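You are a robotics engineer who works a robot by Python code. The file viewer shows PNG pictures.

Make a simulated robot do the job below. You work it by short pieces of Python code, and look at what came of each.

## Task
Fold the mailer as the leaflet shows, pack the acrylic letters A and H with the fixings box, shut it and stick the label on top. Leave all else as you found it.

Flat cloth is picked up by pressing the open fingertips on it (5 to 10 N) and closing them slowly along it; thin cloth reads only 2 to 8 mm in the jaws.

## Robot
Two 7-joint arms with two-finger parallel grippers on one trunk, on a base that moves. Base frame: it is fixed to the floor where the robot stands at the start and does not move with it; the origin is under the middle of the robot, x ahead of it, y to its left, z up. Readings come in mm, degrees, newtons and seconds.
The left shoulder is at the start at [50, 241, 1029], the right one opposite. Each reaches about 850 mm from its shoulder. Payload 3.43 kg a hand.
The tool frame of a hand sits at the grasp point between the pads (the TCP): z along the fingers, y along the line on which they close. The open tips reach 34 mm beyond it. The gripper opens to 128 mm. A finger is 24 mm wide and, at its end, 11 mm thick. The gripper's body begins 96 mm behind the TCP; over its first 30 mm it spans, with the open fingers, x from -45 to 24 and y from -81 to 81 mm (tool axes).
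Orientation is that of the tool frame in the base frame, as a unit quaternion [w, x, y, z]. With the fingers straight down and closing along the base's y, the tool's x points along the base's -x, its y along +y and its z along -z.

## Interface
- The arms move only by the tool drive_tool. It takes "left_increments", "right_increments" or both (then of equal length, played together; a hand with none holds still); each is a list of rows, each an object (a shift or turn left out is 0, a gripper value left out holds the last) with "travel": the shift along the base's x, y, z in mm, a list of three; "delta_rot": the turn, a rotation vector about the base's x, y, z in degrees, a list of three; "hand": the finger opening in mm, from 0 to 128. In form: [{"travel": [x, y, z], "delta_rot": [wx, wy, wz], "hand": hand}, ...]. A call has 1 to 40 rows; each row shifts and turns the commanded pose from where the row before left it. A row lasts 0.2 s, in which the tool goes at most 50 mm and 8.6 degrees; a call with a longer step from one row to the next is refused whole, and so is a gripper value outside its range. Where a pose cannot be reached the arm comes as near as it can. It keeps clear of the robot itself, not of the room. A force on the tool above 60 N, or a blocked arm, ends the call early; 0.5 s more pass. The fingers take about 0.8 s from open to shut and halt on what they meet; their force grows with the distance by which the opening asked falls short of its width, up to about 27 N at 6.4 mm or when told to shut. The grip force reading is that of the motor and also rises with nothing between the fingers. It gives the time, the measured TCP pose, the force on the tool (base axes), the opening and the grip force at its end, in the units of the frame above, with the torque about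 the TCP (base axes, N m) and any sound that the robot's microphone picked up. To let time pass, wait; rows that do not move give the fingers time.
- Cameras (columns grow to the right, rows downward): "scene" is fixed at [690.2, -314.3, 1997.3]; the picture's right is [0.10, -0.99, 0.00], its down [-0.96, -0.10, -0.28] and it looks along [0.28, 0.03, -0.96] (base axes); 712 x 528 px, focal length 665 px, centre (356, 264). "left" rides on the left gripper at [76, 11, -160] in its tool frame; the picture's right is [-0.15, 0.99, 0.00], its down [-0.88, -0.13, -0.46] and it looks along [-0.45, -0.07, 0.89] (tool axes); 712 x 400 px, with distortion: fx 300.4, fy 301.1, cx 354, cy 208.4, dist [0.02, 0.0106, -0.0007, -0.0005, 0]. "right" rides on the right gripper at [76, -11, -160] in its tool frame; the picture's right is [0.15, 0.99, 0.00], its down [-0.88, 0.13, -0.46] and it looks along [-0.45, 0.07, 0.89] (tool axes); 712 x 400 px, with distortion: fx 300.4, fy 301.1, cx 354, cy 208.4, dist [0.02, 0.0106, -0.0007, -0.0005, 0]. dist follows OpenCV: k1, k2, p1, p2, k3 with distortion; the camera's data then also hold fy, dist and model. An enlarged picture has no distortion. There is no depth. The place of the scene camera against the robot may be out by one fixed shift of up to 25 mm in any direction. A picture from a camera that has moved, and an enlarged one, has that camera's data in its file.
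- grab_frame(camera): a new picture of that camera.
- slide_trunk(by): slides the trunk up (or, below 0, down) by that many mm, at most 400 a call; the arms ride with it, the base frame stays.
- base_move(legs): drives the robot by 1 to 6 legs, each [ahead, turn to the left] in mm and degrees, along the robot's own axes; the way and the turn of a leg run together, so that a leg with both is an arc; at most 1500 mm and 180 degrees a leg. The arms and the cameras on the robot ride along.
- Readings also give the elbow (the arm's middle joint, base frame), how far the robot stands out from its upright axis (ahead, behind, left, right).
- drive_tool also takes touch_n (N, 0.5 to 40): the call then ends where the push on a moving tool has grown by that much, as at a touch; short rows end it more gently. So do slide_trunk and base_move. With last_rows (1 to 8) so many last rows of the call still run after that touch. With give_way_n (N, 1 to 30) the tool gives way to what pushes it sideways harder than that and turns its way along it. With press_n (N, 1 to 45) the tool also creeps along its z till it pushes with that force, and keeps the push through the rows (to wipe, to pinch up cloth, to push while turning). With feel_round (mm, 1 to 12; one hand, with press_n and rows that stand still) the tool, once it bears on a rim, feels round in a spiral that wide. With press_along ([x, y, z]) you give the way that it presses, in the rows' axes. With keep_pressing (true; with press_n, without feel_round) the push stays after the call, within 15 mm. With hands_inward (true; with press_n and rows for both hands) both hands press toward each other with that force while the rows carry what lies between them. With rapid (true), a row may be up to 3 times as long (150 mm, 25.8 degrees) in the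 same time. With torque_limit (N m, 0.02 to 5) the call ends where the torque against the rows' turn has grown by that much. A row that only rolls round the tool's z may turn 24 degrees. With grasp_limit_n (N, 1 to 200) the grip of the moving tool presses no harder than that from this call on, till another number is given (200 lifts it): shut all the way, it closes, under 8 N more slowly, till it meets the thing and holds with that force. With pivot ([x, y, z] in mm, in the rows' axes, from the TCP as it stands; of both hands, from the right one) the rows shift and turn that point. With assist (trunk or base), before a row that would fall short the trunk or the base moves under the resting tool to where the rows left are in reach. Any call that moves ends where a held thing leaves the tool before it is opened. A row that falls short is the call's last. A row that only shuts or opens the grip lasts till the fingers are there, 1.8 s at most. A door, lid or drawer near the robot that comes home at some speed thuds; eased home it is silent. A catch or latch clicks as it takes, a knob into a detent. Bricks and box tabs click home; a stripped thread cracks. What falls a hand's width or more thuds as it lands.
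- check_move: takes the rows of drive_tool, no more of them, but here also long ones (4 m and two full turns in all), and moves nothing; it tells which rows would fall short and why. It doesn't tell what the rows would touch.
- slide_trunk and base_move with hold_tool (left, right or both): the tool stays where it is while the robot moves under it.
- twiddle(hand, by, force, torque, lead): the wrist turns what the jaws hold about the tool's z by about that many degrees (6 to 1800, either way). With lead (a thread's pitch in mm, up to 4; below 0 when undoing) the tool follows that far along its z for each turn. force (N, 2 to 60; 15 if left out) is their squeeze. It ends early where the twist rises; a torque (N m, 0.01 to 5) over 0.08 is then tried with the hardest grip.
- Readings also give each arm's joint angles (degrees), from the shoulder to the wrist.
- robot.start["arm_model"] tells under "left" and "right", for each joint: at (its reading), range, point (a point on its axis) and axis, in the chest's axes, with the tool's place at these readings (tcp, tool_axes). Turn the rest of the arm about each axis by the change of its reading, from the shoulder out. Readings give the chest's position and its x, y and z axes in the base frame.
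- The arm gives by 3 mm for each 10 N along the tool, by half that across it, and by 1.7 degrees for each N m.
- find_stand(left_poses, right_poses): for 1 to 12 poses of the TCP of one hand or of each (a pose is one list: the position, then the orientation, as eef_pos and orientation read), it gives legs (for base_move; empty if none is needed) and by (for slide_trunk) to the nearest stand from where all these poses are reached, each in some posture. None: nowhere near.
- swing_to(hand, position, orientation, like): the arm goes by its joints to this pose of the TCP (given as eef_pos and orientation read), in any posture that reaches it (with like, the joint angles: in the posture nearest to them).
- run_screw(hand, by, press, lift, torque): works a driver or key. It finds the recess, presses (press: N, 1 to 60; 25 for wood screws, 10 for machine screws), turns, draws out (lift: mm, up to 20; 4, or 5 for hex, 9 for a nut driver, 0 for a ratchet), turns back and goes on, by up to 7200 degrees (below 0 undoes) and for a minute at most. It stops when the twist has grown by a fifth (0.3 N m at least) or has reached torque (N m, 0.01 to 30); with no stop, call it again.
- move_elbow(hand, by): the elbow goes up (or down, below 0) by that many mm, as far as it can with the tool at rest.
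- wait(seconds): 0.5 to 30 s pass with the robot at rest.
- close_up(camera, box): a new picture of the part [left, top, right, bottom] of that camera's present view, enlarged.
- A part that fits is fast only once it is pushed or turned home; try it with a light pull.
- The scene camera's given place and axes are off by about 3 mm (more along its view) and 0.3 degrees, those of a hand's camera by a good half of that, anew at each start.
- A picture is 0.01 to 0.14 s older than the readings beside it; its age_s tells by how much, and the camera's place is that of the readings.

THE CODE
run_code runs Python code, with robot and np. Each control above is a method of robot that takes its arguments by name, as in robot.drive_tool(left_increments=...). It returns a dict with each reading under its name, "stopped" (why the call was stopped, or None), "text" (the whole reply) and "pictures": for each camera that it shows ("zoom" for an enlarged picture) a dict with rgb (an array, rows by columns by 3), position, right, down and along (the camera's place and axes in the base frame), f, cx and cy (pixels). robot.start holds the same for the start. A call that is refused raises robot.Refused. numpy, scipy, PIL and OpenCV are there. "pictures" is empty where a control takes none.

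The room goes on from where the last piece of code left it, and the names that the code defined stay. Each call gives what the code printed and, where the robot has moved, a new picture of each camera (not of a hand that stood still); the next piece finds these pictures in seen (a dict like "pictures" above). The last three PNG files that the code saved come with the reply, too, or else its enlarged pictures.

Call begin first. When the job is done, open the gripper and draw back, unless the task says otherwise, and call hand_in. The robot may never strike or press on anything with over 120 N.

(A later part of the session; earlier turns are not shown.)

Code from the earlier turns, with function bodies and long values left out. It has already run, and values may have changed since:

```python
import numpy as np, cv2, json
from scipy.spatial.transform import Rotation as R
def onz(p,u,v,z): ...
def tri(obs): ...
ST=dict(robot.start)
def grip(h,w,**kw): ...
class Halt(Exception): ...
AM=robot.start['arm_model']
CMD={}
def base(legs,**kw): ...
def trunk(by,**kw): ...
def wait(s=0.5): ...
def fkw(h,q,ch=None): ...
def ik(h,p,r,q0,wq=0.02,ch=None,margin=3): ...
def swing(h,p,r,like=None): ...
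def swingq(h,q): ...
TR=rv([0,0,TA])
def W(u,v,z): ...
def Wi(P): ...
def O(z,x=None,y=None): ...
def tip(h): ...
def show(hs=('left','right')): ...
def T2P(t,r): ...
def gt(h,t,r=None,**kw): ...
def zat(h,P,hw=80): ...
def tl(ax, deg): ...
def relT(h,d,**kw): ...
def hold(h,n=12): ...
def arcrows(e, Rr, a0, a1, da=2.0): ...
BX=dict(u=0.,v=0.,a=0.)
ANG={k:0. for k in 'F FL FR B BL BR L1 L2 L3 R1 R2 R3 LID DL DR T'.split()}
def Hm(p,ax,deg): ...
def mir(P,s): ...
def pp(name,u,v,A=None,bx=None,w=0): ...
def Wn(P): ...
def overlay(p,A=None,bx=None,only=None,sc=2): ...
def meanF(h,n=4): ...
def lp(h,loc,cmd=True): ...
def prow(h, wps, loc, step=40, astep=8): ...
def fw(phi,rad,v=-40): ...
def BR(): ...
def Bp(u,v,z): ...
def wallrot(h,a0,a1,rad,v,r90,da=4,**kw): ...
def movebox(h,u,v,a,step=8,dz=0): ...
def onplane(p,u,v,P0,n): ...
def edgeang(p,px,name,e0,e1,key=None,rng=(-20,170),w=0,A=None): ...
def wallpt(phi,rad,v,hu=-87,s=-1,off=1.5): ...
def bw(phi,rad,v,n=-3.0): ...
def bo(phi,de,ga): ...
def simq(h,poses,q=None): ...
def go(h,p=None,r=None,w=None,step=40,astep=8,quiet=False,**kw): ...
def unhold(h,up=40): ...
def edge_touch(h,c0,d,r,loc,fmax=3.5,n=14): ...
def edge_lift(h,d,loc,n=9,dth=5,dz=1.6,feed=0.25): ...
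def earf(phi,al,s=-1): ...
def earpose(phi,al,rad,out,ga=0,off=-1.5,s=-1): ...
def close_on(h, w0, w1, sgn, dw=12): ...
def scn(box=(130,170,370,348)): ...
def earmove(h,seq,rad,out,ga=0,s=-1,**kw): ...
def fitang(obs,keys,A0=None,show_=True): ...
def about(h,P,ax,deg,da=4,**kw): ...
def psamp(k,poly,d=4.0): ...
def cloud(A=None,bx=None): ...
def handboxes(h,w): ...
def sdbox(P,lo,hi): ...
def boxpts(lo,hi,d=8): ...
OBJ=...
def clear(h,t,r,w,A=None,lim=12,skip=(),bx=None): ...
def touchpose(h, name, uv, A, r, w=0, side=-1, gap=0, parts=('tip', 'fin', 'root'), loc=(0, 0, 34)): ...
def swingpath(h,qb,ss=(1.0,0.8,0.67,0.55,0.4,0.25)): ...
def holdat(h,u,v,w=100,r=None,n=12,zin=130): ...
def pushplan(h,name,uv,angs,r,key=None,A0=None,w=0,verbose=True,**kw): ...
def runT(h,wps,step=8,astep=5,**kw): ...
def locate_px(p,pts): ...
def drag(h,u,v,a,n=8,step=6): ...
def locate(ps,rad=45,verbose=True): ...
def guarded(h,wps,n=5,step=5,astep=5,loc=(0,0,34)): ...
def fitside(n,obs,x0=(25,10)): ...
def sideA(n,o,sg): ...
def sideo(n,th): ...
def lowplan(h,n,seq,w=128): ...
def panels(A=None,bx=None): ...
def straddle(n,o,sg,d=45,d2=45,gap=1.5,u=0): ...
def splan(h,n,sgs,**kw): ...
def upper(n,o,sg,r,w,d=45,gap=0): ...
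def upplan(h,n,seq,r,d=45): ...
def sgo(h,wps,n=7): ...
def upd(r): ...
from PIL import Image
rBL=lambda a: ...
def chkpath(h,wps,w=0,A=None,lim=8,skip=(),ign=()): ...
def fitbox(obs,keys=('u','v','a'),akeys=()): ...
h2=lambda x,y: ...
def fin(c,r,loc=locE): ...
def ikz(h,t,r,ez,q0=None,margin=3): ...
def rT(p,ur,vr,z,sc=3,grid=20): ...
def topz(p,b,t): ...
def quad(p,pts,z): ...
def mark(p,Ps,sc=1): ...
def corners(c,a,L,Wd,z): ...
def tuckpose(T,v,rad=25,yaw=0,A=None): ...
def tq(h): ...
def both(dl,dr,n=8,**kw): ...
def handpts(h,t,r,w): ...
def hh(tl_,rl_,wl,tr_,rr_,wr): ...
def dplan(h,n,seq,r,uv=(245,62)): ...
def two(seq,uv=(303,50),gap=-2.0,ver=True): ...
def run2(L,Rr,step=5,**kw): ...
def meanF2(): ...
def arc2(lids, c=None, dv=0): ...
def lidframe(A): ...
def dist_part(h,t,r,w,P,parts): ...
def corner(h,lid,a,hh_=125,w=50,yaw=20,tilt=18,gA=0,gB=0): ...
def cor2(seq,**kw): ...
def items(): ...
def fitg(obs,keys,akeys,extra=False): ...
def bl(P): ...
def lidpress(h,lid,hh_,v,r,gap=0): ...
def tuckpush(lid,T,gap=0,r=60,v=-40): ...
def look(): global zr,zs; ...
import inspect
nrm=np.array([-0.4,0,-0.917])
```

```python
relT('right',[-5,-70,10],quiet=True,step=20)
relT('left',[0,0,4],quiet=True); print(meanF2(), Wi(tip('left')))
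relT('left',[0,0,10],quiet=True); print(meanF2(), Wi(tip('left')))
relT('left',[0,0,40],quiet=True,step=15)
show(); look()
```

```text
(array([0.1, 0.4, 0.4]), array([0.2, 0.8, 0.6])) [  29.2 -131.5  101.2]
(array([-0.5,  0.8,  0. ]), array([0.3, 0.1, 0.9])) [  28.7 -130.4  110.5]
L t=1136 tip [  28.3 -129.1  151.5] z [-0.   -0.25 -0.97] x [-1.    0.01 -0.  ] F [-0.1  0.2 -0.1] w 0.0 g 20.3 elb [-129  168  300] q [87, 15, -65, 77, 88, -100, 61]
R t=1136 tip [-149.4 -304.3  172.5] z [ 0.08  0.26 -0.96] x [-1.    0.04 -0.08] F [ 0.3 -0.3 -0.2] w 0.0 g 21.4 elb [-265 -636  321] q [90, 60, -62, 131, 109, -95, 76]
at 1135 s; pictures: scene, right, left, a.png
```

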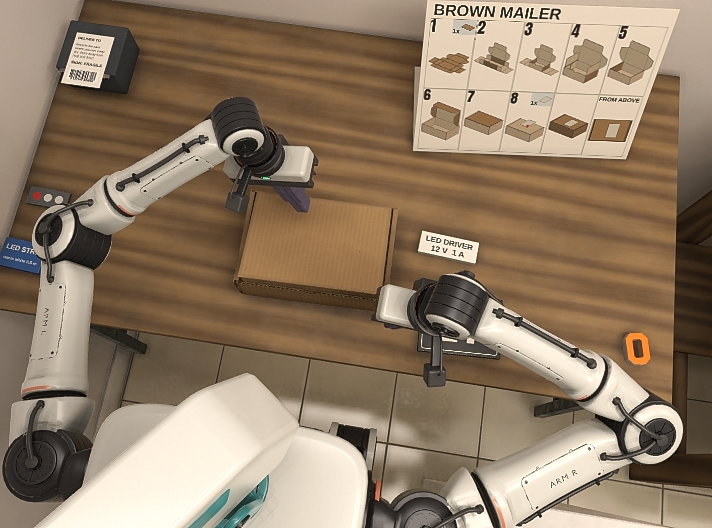

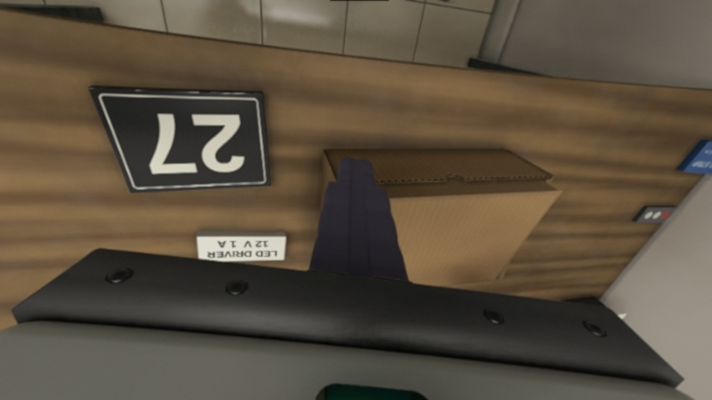

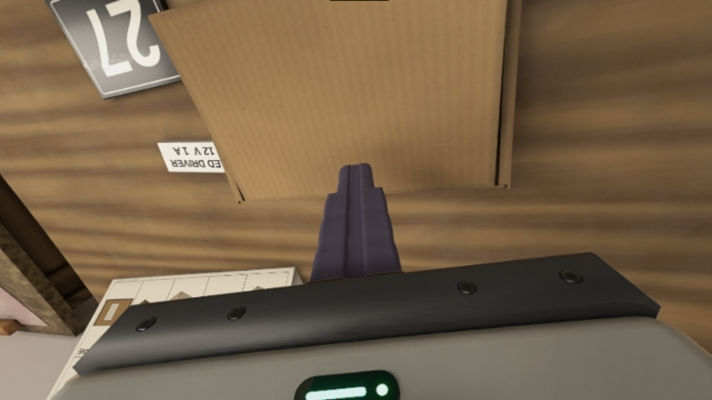

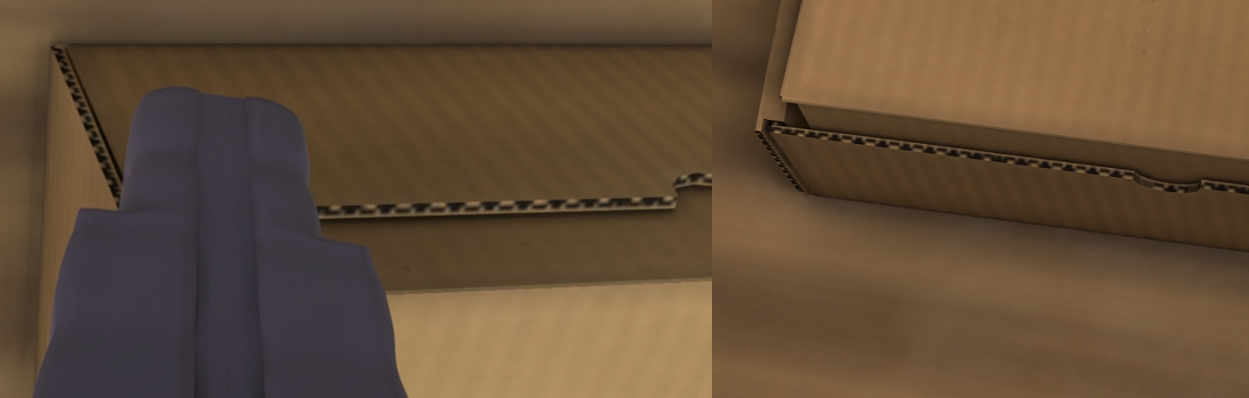

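```python
rl=CMD['left'][1]
gt('left',[-78,-145,150],rl,step=20)
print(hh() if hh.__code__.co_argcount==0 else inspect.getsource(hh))
gt('left',[-78,-145,125],rl,step=10)
try:
    guarded('left',[(np.array([-80,-145,98.]),rl)],n=7,step=3)
except Halt as e: print('halt',e)
print(meanF('left')); look()
```

```text
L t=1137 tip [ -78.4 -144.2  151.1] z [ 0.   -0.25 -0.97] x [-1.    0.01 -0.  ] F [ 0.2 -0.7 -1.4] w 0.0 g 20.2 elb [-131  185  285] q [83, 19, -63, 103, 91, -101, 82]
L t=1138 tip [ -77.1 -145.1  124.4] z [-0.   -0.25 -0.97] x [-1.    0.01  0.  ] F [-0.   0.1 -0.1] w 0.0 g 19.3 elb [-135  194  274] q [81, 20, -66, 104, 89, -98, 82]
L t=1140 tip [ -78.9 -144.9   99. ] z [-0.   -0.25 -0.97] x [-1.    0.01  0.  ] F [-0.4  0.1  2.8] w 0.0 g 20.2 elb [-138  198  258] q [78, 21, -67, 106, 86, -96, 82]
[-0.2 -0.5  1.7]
at 1141 s; pictures: scene, left, a.png
```

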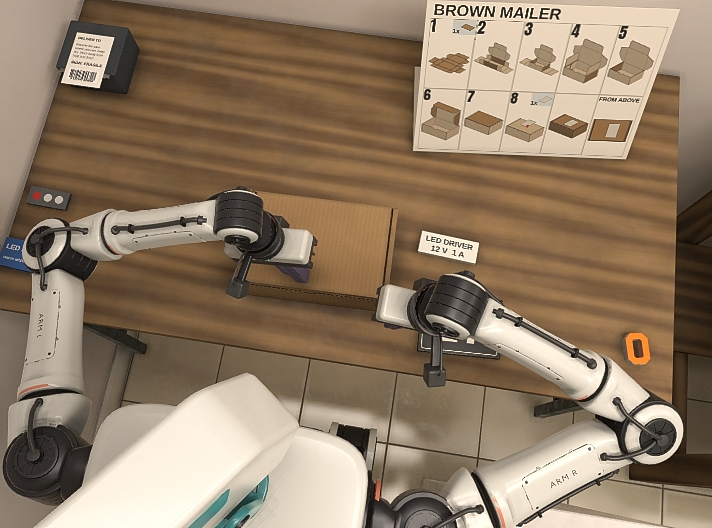

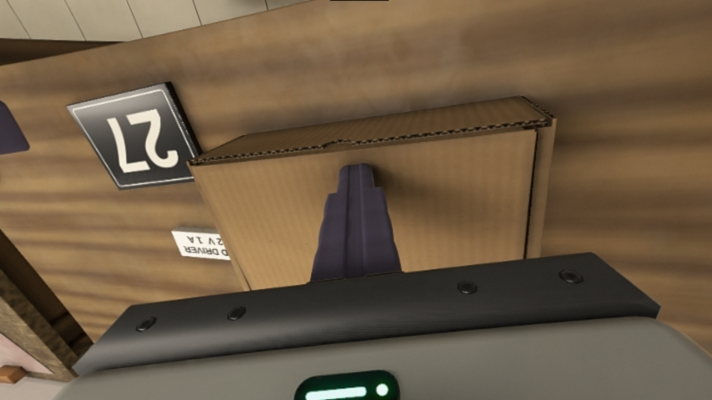

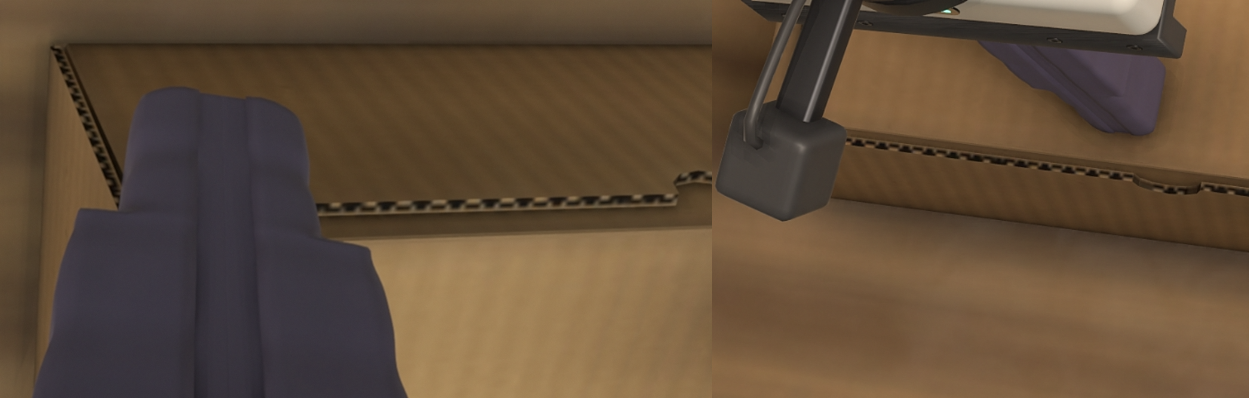

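```python
for i in range(7):
    relT('left',[0,0,-2],quiet=True)
    f=meanF('left'); print(f, Wi(tip('left')))
    if f[2]>6: break
look()
```

```text
[0.7 1.7 1.1] [ -79.9 -145.1   96.3]
[ 0.7 -0.3  0.8] [ -79.8 -144.    95.6]
[ 0.4 -0.6  0.5] [ -79.  -146.5   93.5]
[ 0.2 -0.2  1.4] [ -80.  -144.8   90.9]
[-0.5  1.   1.8] [ -79.9 -145.3   88.5]
[-0.5 -0.5  1. ] [ -79.6 -145.    87.8]
[-0.2 -1.1  3.3] [ -79.9 -145.2   85.4]
at 1152 s; pictures: scene, left, a.png
```

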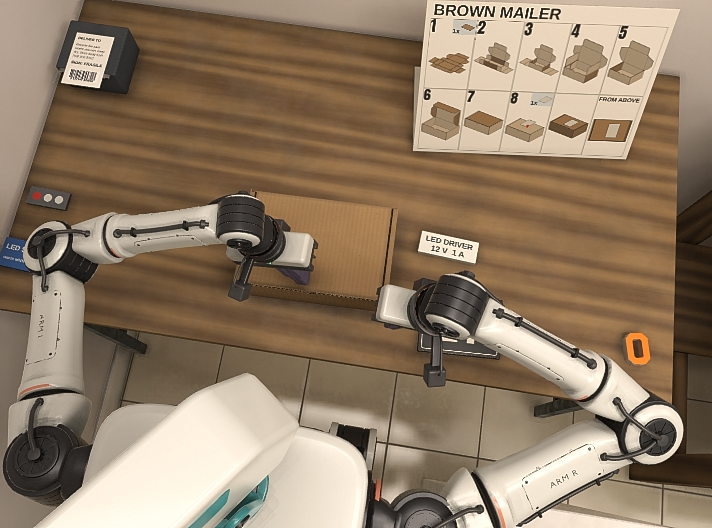

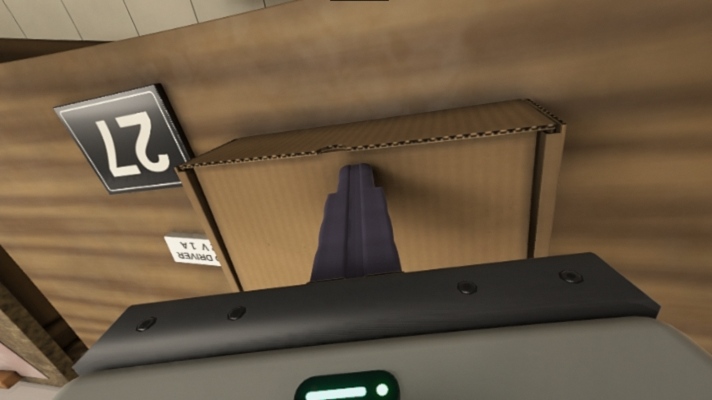

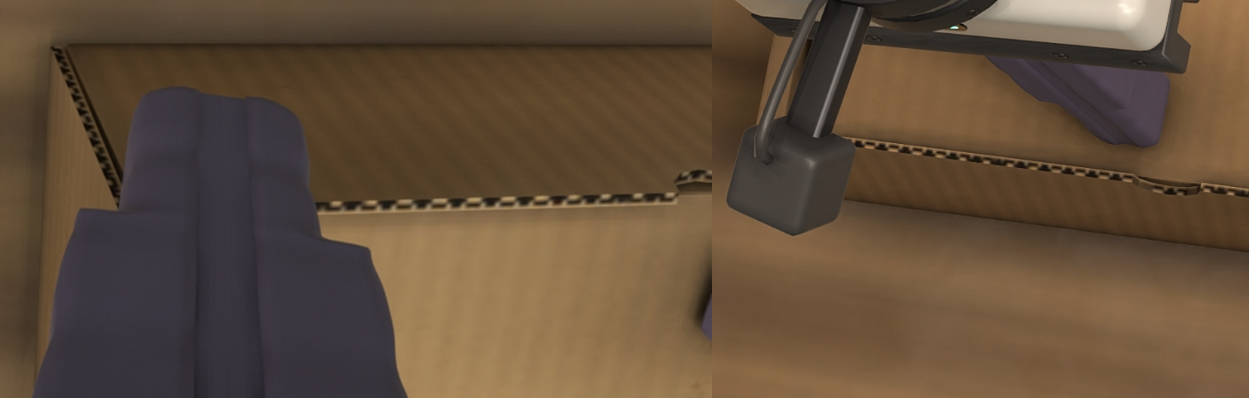

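```python
relT('left',[0,0,8],quiet=True); print(meanF('left'))
gt('left',[-70,-20,200],rl,step=25)
wait(3)
z1=scn((215,175,415,325)); Image.fromarray(z1['rgb']).save('b.png')
look()
```

```text
[ 0.2 -0.6 -0.2]
L t=1155 tip [-69.3 -19.9 201.2] z [-0.   -0.25 -0.97] x [-1.    0.01 -0.  ] F [-0.2 -0.8 -0.3] w 0.0 g 20.3 elb [-184  287  325] q [93, 40, -63, 106, 106, -103, 70]
at 1158 s; pictures: scene, left, b.png, a.png
```

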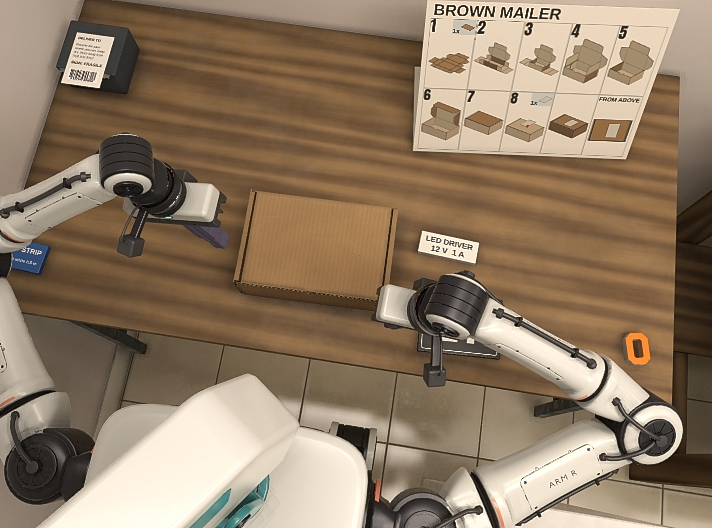

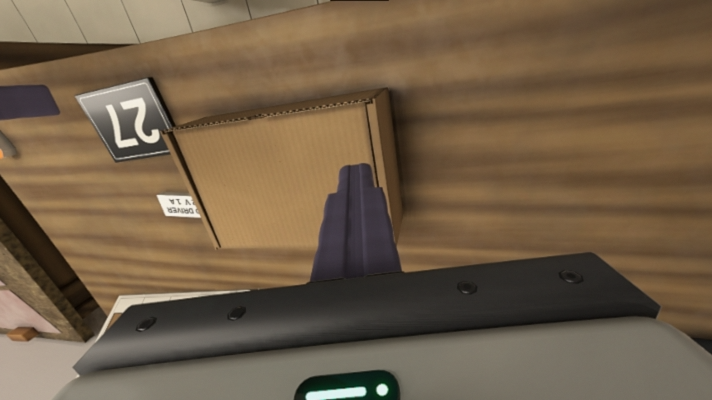

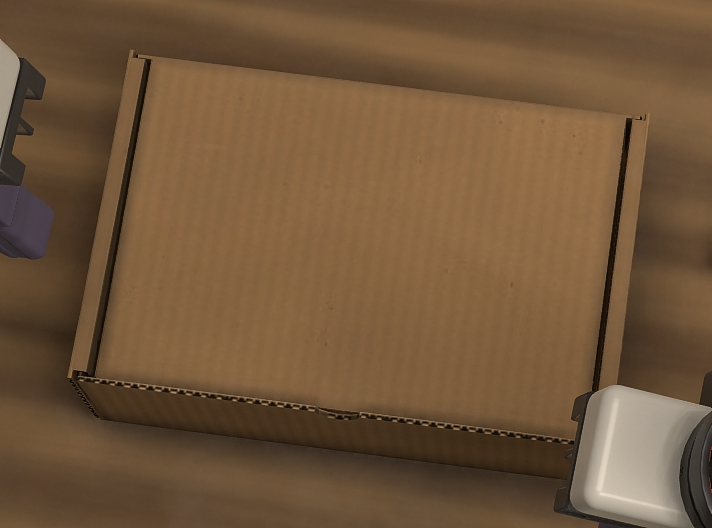

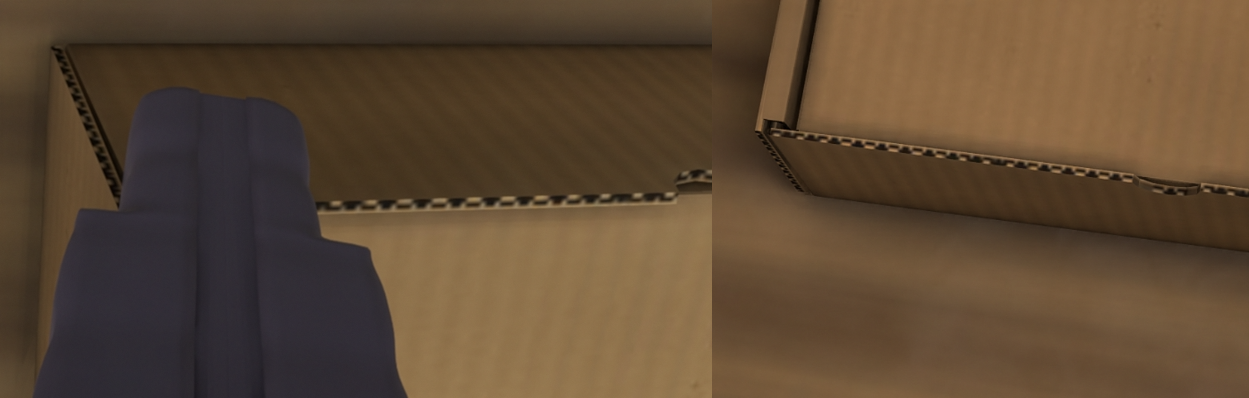

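```python
ANG.update({'LID':91.5,'T':90,'DL':90,'DR':90})
z1=scn((495,85,645,155)); Image.fromarray(z1['rgb']).save('a.png')
z2=scn((40,10,160,99)); Image.fromarray(z2['rgb']).save('b.png')
z3=scn((0,170,120,290)); Image.fromarray(z3['rgb']).save('c.png')
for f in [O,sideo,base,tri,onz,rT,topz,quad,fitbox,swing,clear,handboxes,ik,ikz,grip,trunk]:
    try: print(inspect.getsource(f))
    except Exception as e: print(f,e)
print(OBJ)
```

```text
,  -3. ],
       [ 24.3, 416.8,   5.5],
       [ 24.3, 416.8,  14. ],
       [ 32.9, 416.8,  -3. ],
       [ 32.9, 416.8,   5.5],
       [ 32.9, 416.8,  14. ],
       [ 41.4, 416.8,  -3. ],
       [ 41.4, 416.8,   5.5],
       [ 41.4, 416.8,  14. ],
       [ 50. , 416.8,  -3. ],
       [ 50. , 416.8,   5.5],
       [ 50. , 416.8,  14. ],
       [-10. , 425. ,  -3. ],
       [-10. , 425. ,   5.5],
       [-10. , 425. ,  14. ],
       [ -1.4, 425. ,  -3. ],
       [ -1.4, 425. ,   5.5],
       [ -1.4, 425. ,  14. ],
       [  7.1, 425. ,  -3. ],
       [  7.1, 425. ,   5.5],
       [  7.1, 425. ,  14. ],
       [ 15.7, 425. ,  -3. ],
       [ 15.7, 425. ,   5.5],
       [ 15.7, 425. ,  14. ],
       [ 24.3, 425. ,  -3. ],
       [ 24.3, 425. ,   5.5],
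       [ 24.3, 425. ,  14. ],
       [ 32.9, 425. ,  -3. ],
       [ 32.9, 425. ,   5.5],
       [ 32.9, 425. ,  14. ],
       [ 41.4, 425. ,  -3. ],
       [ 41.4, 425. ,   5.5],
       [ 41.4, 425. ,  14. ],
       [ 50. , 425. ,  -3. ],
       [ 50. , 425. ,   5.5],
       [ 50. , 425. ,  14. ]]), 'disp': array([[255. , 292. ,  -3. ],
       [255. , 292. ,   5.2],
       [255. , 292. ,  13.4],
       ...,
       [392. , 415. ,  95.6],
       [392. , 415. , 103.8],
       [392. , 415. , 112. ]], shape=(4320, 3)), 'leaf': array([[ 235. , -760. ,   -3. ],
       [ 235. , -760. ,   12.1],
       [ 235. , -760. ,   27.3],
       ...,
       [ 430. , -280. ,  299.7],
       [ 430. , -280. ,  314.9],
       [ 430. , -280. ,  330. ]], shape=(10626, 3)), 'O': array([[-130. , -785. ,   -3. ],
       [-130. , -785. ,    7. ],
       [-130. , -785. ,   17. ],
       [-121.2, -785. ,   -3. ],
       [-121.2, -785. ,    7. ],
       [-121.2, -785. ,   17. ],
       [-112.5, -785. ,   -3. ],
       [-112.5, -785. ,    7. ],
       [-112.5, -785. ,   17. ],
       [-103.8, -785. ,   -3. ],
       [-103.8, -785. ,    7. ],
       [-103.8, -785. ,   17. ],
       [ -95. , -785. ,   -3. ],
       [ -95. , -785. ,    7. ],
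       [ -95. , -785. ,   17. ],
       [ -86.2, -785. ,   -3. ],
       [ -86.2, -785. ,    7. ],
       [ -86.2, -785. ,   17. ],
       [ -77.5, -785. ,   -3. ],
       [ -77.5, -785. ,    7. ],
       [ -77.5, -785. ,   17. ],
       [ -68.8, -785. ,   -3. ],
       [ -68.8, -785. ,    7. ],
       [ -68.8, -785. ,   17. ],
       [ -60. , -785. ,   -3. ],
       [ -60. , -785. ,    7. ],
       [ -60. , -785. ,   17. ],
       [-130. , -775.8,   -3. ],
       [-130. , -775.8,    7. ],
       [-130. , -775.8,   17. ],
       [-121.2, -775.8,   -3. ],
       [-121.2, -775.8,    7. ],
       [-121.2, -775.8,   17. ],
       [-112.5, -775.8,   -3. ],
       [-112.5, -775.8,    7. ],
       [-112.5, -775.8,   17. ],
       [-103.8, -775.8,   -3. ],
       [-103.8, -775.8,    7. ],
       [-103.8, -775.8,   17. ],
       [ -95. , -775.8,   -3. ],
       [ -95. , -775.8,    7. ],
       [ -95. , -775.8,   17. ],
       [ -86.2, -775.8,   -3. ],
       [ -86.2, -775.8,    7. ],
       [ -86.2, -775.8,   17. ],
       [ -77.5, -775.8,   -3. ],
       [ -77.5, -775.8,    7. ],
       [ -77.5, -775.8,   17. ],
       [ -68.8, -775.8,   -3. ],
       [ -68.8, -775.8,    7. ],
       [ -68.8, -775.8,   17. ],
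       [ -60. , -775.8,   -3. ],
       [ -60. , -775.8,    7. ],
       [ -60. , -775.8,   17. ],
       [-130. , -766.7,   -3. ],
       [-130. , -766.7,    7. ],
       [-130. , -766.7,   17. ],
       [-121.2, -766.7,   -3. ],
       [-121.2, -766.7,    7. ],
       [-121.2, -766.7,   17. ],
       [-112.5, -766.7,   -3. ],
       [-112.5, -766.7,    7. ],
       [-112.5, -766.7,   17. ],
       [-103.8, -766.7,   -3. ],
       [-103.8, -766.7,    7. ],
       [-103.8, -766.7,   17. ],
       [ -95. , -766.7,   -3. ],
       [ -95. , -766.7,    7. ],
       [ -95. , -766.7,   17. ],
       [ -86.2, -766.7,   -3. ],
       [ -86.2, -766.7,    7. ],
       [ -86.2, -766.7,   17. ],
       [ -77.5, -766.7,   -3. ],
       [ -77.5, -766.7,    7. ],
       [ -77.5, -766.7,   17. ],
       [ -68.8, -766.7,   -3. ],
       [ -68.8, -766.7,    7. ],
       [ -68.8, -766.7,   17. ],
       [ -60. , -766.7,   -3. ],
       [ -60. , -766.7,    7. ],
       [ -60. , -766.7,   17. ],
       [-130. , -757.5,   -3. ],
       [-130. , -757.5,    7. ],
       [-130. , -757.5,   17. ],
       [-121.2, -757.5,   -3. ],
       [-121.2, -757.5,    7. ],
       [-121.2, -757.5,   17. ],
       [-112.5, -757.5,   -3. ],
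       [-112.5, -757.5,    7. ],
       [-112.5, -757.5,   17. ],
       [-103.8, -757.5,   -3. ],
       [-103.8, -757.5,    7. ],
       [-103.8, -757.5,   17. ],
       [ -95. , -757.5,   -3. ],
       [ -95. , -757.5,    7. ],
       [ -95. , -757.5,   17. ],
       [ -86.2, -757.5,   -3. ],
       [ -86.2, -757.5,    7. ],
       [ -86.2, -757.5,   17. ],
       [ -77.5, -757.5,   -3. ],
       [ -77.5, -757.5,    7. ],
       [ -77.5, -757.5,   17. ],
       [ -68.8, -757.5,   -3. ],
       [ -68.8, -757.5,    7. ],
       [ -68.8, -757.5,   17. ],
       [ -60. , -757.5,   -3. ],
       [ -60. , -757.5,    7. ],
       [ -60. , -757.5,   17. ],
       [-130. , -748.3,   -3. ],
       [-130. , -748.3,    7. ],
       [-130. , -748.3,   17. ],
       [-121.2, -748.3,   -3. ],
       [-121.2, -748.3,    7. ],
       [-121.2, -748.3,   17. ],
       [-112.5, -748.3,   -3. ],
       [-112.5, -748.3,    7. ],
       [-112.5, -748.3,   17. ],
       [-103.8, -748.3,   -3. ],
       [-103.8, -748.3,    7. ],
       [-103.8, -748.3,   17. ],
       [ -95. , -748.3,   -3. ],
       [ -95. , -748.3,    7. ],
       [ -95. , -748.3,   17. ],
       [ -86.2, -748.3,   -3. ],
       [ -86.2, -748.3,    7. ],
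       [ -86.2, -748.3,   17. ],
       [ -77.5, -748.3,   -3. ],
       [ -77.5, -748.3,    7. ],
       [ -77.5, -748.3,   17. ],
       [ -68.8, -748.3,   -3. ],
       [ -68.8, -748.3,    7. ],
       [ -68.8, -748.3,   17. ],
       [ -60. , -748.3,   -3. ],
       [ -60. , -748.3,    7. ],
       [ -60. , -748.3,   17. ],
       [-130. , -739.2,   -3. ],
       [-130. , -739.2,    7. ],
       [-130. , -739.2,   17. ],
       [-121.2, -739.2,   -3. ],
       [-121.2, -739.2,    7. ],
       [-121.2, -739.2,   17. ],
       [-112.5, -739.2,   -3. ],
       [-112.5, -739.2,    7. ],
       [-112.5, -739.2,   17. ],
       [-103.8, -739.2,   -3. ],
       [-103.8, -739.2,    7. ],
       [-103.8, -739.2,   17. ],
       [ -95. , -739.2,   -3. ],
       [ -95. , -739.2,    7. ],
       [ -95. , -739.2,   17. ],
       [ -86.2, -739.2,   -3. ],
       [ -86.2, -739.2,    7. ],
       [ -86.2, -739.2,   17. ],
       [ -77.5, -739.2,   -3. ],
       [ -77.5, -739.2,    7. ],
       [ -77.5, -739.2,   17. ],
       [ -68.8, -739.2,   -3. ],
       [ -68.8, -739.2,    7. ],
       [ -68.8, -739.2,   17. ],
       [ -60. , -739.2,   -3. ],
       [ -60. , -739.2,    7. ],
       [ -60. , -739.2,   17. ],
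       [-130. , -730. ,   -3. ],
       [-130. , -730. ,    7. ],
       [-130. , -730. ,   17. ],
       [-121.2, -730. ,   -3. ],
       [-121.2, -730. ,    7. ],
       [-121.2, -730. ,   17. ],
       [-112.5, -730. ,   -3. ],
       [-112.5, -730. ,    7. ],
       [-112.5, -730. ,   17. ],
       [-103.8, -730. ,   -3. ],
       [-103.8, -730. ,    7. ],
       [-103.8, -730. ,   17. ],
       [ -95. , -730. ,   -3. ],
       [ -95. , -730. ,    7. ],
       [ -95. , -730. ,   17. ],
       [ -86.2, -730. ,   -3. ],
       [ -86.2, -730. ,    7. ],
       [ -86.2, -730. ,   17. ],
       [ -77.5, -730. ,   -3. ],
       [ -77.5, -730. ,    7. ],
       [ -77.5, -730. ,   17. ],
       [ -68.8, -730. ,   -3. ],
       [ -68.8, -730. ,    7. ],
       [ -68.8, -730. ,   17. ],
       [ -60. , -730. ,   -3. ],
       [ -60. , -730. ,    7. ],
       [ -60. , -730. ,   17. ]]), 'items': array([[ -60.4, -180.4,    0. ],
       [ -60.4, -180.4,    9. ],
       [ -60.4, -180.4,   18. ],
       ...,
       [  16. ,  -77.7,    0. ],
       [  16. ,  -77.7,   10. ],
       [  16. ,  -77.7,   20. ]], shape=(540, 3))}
at 1158 s; pictures: a.png, b.png, c.png
```

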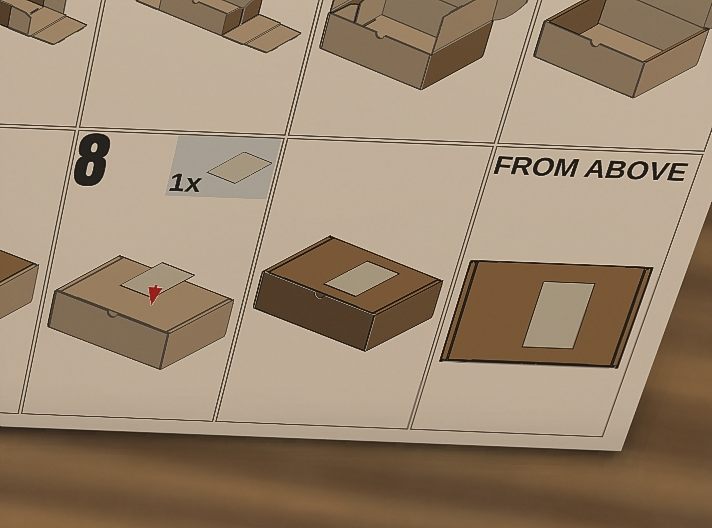

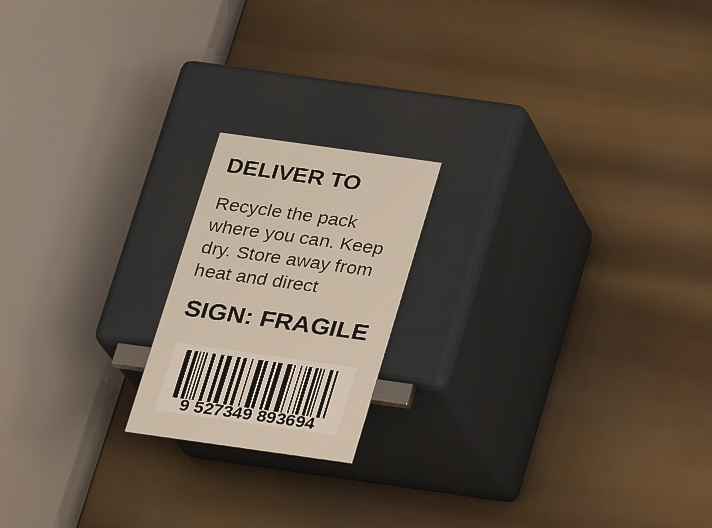

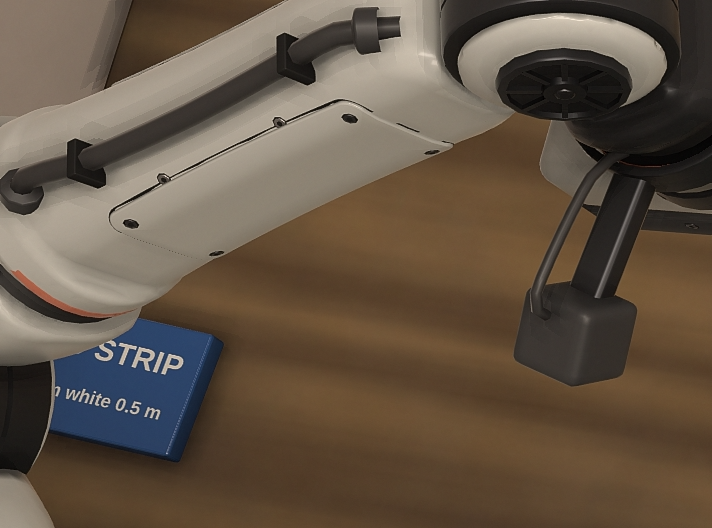

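```python
B=Wi(onz(z2,517,500,779)); zs_=np.arange(50,160,1.); d=[np.linalg.norm(Wi(onz(z2,445,388,782+z))[:2]-B[:2]) for z in zs_]; print(B,zs_[np.argmin(d)],min(d))
B=Wi(onz(z2,592,235,779)); d=[np.linalg.norm(Wi(onz(z2,523,107,782+z))[:2]-B[:2]) for z in zs_]; print(B,zs_[np.argmin(d)],min(d))
for z in (100,110,120):
    quad(z2,[(220,133),(441,163),(352,463),(125,431)],z)
quad(z2,[(185,62),(523,106),(445,388),(97,337)],110)
quad(z2,[(116,345),(413,384),(408,404),(113,365)],110)
z4=scn((580,110,640,150)); Image.fromarray(z4['rgb']).save('a.png')
```

```text
[269.5 294.   -3. ] 68.0 0.3982019523840476
[376.1 294.2  -3. ] 70.0 0.361814159247085
[[331.6, 374.5], [331.9, 300.5], [220.6, 300.2], [220.4, 374.6]] 
 centre [276.2 337.5] size [111.4  74.4] long axis angle 0.1
[[325.4, 368.6], [325.7, 295.2], [215.3, 295.0], [215.2, 368.7]] 
 centre [270.4 331.9] size [110.4  73.7] long axis angle 0.1
[[319.2, 362.7], [319.4, 290.0], [210.1, 289.7], [209.9, 362.8]] 
 centre [264.7 326.4] size [109.3  73.1] long axis angle 0.1
[[349.5, 387.1], [350.6, 274.4], [245.9, 272.9], [246.5, 386.9]] 
 centre [297.7 330.4] size [114.  104.6] long axis angle -89.5
[[244.6, 380.1], [245.7, 283.3], [238.5, 283.0], [237.5, 379.0]] 
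 centre [241.6 331.5] size [97.   7.2] long axis angle -89.3
at 1158 s; pictures: a.png
```

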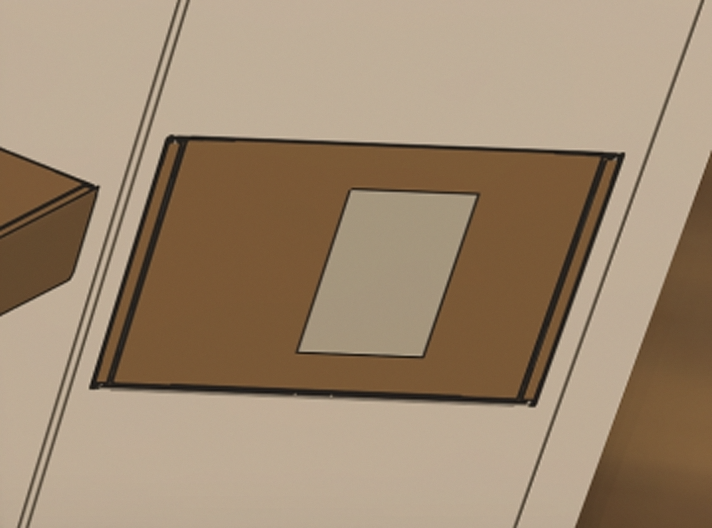

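```python
zb=scn((215,175,415,325))
c,a=quad(zb,[(130,51),(649,115),(620,385),(68,376)],88)
print(quad(zb,[(151,60),(626,119),(593,390),(97,375)],86))
Hh=cv2.getPerspectiveTransform(np.float32([(168,137),(624,154),(535,405),(91,388)]),np.float32([(90,135),(90,-135),(-90,-135),(-90,135)]))
Lp=cv2.perspectiveTransform(np.float32([[(350,188),(479,194),(424,357),(296,352)]]),Hh)[0]; print(Lp.round(1),Lp.mean(0))
for z in (70,72,74): quad(z2,[(220,133),(441,163),(352,463),(125,431)],z)
im=rT(zb,(-130,100),(-320,10),88,sc=3); Image.fromarray(im).save('a.png')
```

```text
[[68.1, -20.0], [75.1, -289.6], [-68.5, -295.2], [-106.7, -24.3]] 
 centre [ -15.8 -157.9] size [271.9 174.9] long axis angle -88.5
[[65.7, -31.2], [71.9, -278.2], [-72.6, -282.4], [-103.5, -37.9]] 
 centre [ -14. -158.] size [247.1 169.3] long axis angle -87.7
(array([ -14., -158.]), np.float32(-87.73566))
[[ 59.3  18.7]
 [ 58.5 -58.3]
 [-58.3 -58.6]
 [-58.3  18.8]] [  0.3 -19.9]
[[350.4, 392.3], [350.7, 316.2], [236.3, 315.9], [236.2, 392.3]] 
 centre [293.4 354.2] size [114.4  76.4] long axis angle 0.1
[[349.1, 391.1], [349.4, 315.1], [235.3, 314.9], [235.1, 391.1]] 
 centre [292.3 353.1] size [114.2  76.3] long axis angle 0.1
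[[347.9, 389.9], [348.2, 314.1], [234.2, 313.8], [234.1, 390.0]] 
 centre [291.1 352. ] size [114.   76.1] long axis angle 0.1
at 1158 s; pictures: a.png
```

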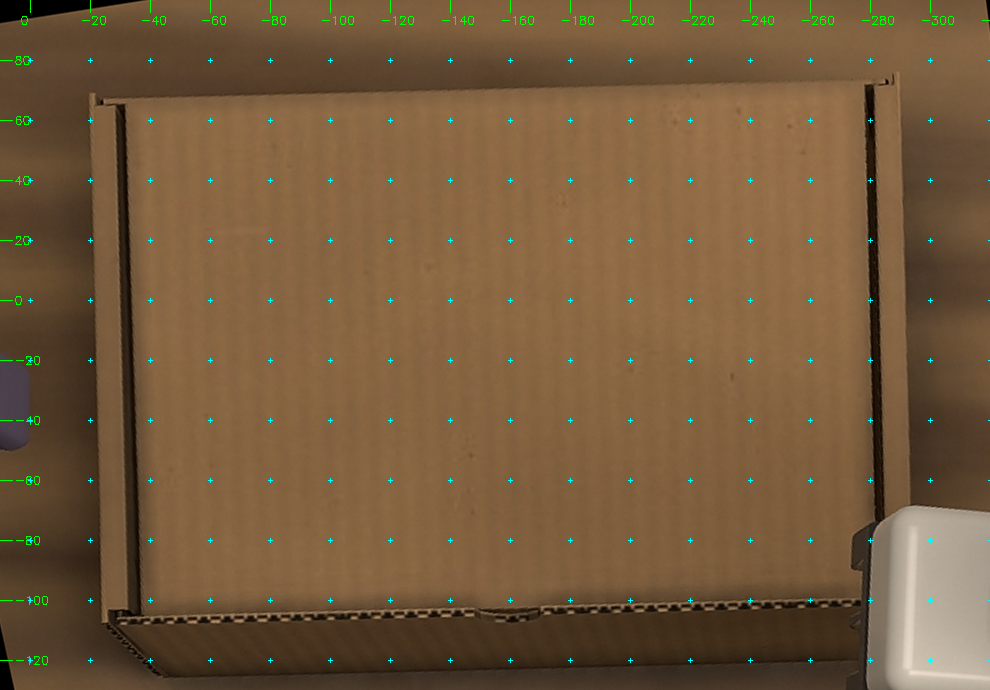

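```python
BX.update({'u':-16.0,'v':-157.0,'a':1.4})
def gridbox(lo,hi,st=8):
    return np.array(np.meshgrid(*[np.linspace(a,b,max(2,int((b-a)/st)+2)) for a,b in zip(lo,hi)])).T.reshape(-1,3)
OBJ['disp']=np.vstack([gridbox((268,294,-3),(378,414,71)),gridbox((259,302,66),(268,404,72),4)])
def labo(pitch,yaw=0,Y=0): return tl_T(2,Y)*tl_T(1,pitch)*tl_T(2,yaw)*O([1,0,0],x=[0,-1,0])
def tl_T(ax,deg):
    e=np.zeros(3); e[ax]=1; return R.from_rotvec(TR.apply(e)*np.radians(deg))
print((TR.inv()*labo(12,15)).as_matrix().round(2))
print(AM['left']['range'])
for yaw in (0,15,25):
    r_=labo(12,yaw)
    print('yaw',yaw,clear('left',[255,353,72],r_,24,lim=25))
    for ez in (150,250,330):
        q,e,el=ikz('left',[255,353,72],r_,ez); print(np.round(q),round(e,1),el.round())
```

```text
[[ 0.2 -0.2  0.9]
 [-1.   0.   0.3]
 [-0.1 -1.  -0.2]]
[[-66.0, 170.0], [-23.0, 147.0], [-147.0, 147.0], [2.0, 144.0], [-164.0, 164.0], [-115.0, 115.0], [-172.0, 172.0]]
yaw 0 ['remote/body 18.4', 'disp/tip+ 8.7', 'table/body 22.8', 'wall/block 30.0']
[ 34.  53. -31.  70.  49. -10. 100.] 0.0 [-309.  345.  150.]
[ 52.  62. -64.  71.  -1.  -6. 169.] 8.5 [-298.  370.  212.]
[  99.   55. -144.   71.  124.   29.   84.] 0.9 [-243.  351.  318.]
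yaw 15 ['remote/body 18.4', 'disp/tip+ 7.3', 'table/body 20.5']
[ 37.  51. -40.  78. -12. -30. 162.] 0.0 [-295.  337.  150.]
[ 50.  57. -60.  78.  -6. -32. 169.] 12.0 [-285.  356.  195.]
[ 60.  60. -73.  78.   2. -32. 169.] 23.7 [-279.  363.  223.]
yaw 25 ['disp/tip+ 7.0', 'table/body 18.0']
[ 43.  47. -48.  77. -18. -45. 169.] 0.0 [-272.  322.  150.]
[ 51.  51. -60.  78.  -9. -47. 169.] 13.9 [-264.  336.  183.]
[ 60.  54. -71.  79.  -2. -47. 169.] 25.4 [-258.  344.  210.]
at 1158 s; pictures: none, as the robot has not moved
```

```python
rg=labo(12,15)
for ez in (80,110,140):
    for t in ([255,353,72],[150,320,130]):
        q,e,el=ikz('left',t,rg,ez); print(t,np.round(q),round(e,1),el.round())
```

```text
[255, 353, 72] [ 27.  33.  -8.  78.   1. -28. 120.] 0.0 [-297.  272.   80.]
[150, 320, 130] [  8.  42.  -1. 111.   2. -46. 128.] 0.0 [-380.  314.   80.]
[255, 353, 72] [ 30.  42. -22.  78.  -6. -29. 141.] 0.0 [-299.  308.  110.]
[150, 320, 130] [  9.  50.  -7. 111.  -1. -46. 140.] 0.0 [-382.  342.  110.]
[255, 353, 72] [ 35.  49. -36.  78. -10. -30. 157.] 0.0 [-297.  331.  140.]
[150, 320, 130] [ 11.  57. -14. 111.  -3. -46. 150.] 0.0 [-380.  364.  140.]
at 1158 s; pictures: none, as the robot has not moved
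```

```python
def qpath(h,qs,w=0,n=10,lim=25):
    q0=np.array(ST[h+'_joint angles'],float)
    for q1 in qs:
        for k in range(1,n+1):
            q=q0+(np.array(q1)-q0)*k/n; T,A,P,_=fkw(h,q); r=R.from_matrix(A); t=Wi(T+34*A[:,2])
            print(t.round(),'z',TR.inv().apply(A[:,2]).round(2),'elb',Wi(P[3]).round(),'wr',Wi(P[5]).round(),clear(h,t,r,w,lim=lim))
        q0=np.array(q1,float)
qv,e,el=ikz('left',[170,325,125],rg,100); print(qv.round(),e,el.round())
qpath('left',[qv])
```

```text
[ 13.  47.  -8. 106.  -0. -44. 136.] 0.0005084519321021952 [-366.  329.  100.]
[-21. -29. 186.] z [ 0.1 -0.3 -0.9] elb [-185.  293.  292.] wr [-57.  63. 438.] []
[ 28. -27. 175.] z [ 0.3 -0.4 -0.9] elb [-192.  297.  260.] wr [-47.  80. 411.] []
[ 76. -12. 166.] z [ 0.4 -0.4 -0.8] elb [-203.  301.  230.] wr [-40.  99. 383.] []
[118.  17. 157.] z [ 0.6 -0.4 -0.7] elb [-218.  305.  201.] wr [-36. 120. 353.] []
[153.  58. 148.] z [ 0.7 -0.3 -0.7] elb [-236.  309.  176.] wr [-35. 141. 323.] []
[178. 108. 139.] z [ 0.8 -0.2 -0.6] elb [-258.  313.  153.] wr [-37. 163. 292.] []
[192. 164. 132.] z [ 0.9 -0.1 -0.5] elb [-282.  317.  134.] wr [-44. 186. 262.] []
[194. 222. 126.] z [ 0.9  0.1 -0.4] elb [-309.  321.  119.] wr [-54. 209. 232.] []
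[186. 277. 124.] z [ 0.9  0.2 -0.3] elb [-337.  325.  107.] wr [-68. 232. 205.] []
[170. 325. 125.] z [ 0.9  0.3 -0.2] elb [-366.  329.  100.] wr [-85. 255. 179.] []
at 1158 s; pictures: none, as the robot has not moved
```

```python
q0=np.array(ST['left_joint angles'],float)
swingq('left',(q0+qv)/2)
swingq('left',qv)
grip('left',40)
zl=zat('left',W(260,353,72),hw=130); Image.fromarray(zl['rgb']).save('a.png')
```

```text
L t=1160 tip [153.6  59.1 147.9] z [ 0.7  -0.31 -0.65] x [-0.46 -0.89 -0.07] F [ 0.5 -0.4  0.4] w 0.0 g 20.2 elb [-237  310  175] q [52, 43, -35, 106, 53, -73, 102]
[52.1, 43.4, -35.3, 105.8, 52.8, -73.2, 102.5] None
L t=1162 tip [170.2 323.5 127.7] z [ 0.95  0.25 -0.2 ] x [ 0.25 -0.97 -0.05] F [1.2 0.6 0.3] w 0.0 g 20.2 elb [-366  343  124] q [14, 51, -12, 106, -1, -44, 142]
[14.0, 51.4, -12.3, 106.2, -1.4, -43.9, 142.3] None
L t=1162 tip [170.2 323.5 127.6] z [ 0.95  0.26 -0.2 ] x [ 0.25 -0.97 -0.05] F [0.3 1.1 0.4] w 39.8 g 0.0 elb [-366  343  124] q [14, 51, -12, 106, -1, -44, 142]
at 1163 s; pictures: scene, left, a.png
```

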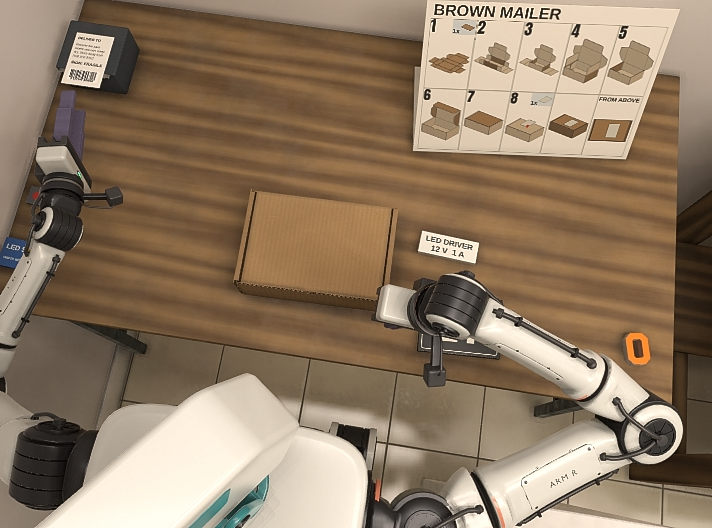

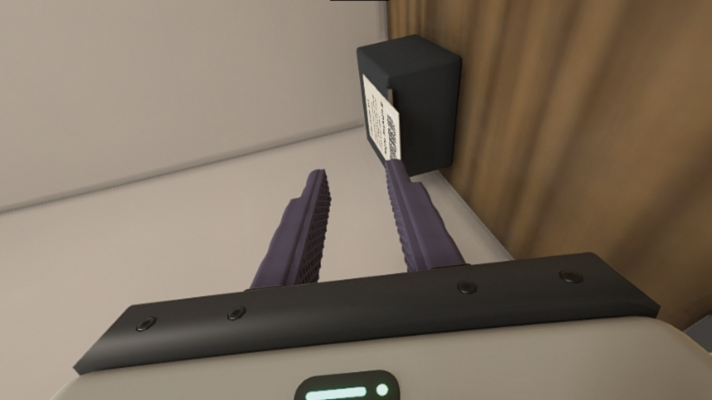

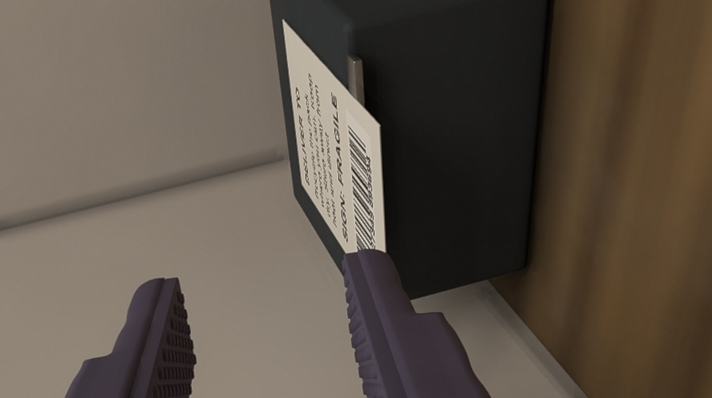

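```python
for nm,a_,b_ in [('farR',(283,20),(441,163)),('nearR',(380,125),(352,463)),('farL',(302,192),(220,133)),('bar near',(356,58),(408,402)),('bar far',(349,54),(412,385))]:
    P,e=tri([(zl,*a_),(z2,*b_)]); print(nm,Wi(P),e)
zl2=zat('left',W(262,325,70),hw=45); Image.fromarray(zl2['rgb']).save('a.png')
```

```text
farR [350.4 315.9  70.5] [0.0, 0.0]
nearR [236.2 315.5  70.3] [0.3, 0.3]
farL [349.  393.6  71.2] [2.1, 2.1]
bar near [261.9 303.7  68.6] [0.7, 0.7]
bar far [268.1 304.1  68.9] [0.5, 0.5]
at 1163 s; pictures: a.png
```

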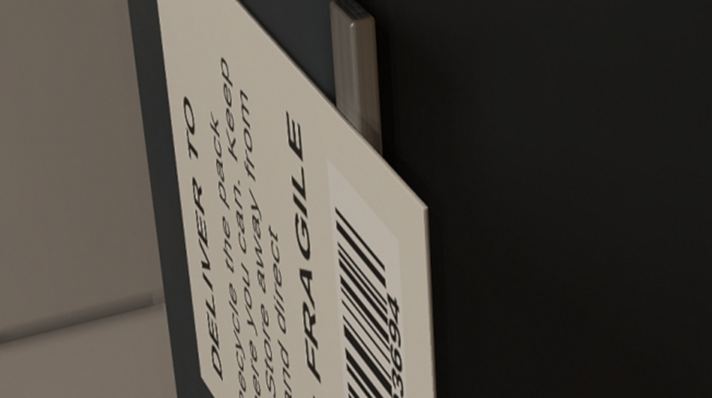

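```python
OBJ['disp']=np.vstack([gridbox((268,294,-3),(378,414,70)),gridbox((261.5,303,65),(268,405,69),3)])
rg=labo(10,10); dg=TR.inv().apply(rg.as_matrix()[:,2]); print(dg)
tg=np.array([254.5,354,71.0])
chkpath('left',[(tg-dg*35+[0,0,25],rg,24),(tg-dg*30,rg,24),(tg,rg,24)],lim=22)
grip('left',26)
gt('left',tg-dg*35+[0,0,25],rg,step=15)
gt('left',tg-dg*30,rg,step=8,touch_n=5)
zl=zat('left',W(245,353,70),hw=70); z2b=scn((40,40,160,129))
Image.fromarray(zl['rgb']).save('a.png'); Image.fromarray(z2b['rgb']).save('b.png')
```

```text
[ 1.   0.2 -0.2]
[221. 348. 102.] [ 22  50 -17  88   2 -26 139] err 0.0 elb [-339.  337.  125.] {}
[225. 349.  76.] [ 21  47 -17  84  -1 -22 139] err 0.0 elb [-336.  325.  112.] {'remote/body': 10.6, 'table/body': 20.8}
[254. 354.  71.] [ 28  44 -21  75   0 -19 137] err 0.0 elb [-308.  314.  116.] {'remote/body': 10.6, 'disp/tip+': 9.5, 'table/body': 15.7}
elbow v range 314.0 342.0
L t=1163 tip [170.2 323.5 127.5] z [ 0.95  0.26 -0.2 ] x [ 0.25 -0.97 -0.05] F [-0.7 -0.   0.1] w 26.3 g 0.0 elb [-366  343  124] q [14, 51, -12, 106, -1, -44, 142]
L t=1165 tip [221.6 348.3 103.4] z [ 0.97  0.17 -0.17] x [ 0.17 -0.98 -0.03] F [0.2 0.  0.4] w 26.3 g 0.0 elb [-338  339  124] q [21, 49, -17, 88, 2, -26, 138]
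L t=1166 tip [224.3 348.5  77. ] z [ 0.97  0.17 -0.17] x [ 0.17 -0.98 -0.03] F [-0.1 -1.   0.2] w 26.3 g 0.1 elb [-336  326  108] q [21, 46, -17, 85, -2, -23, 140]
at 1166 s; pictures: scene, left, a.png, b.png
```

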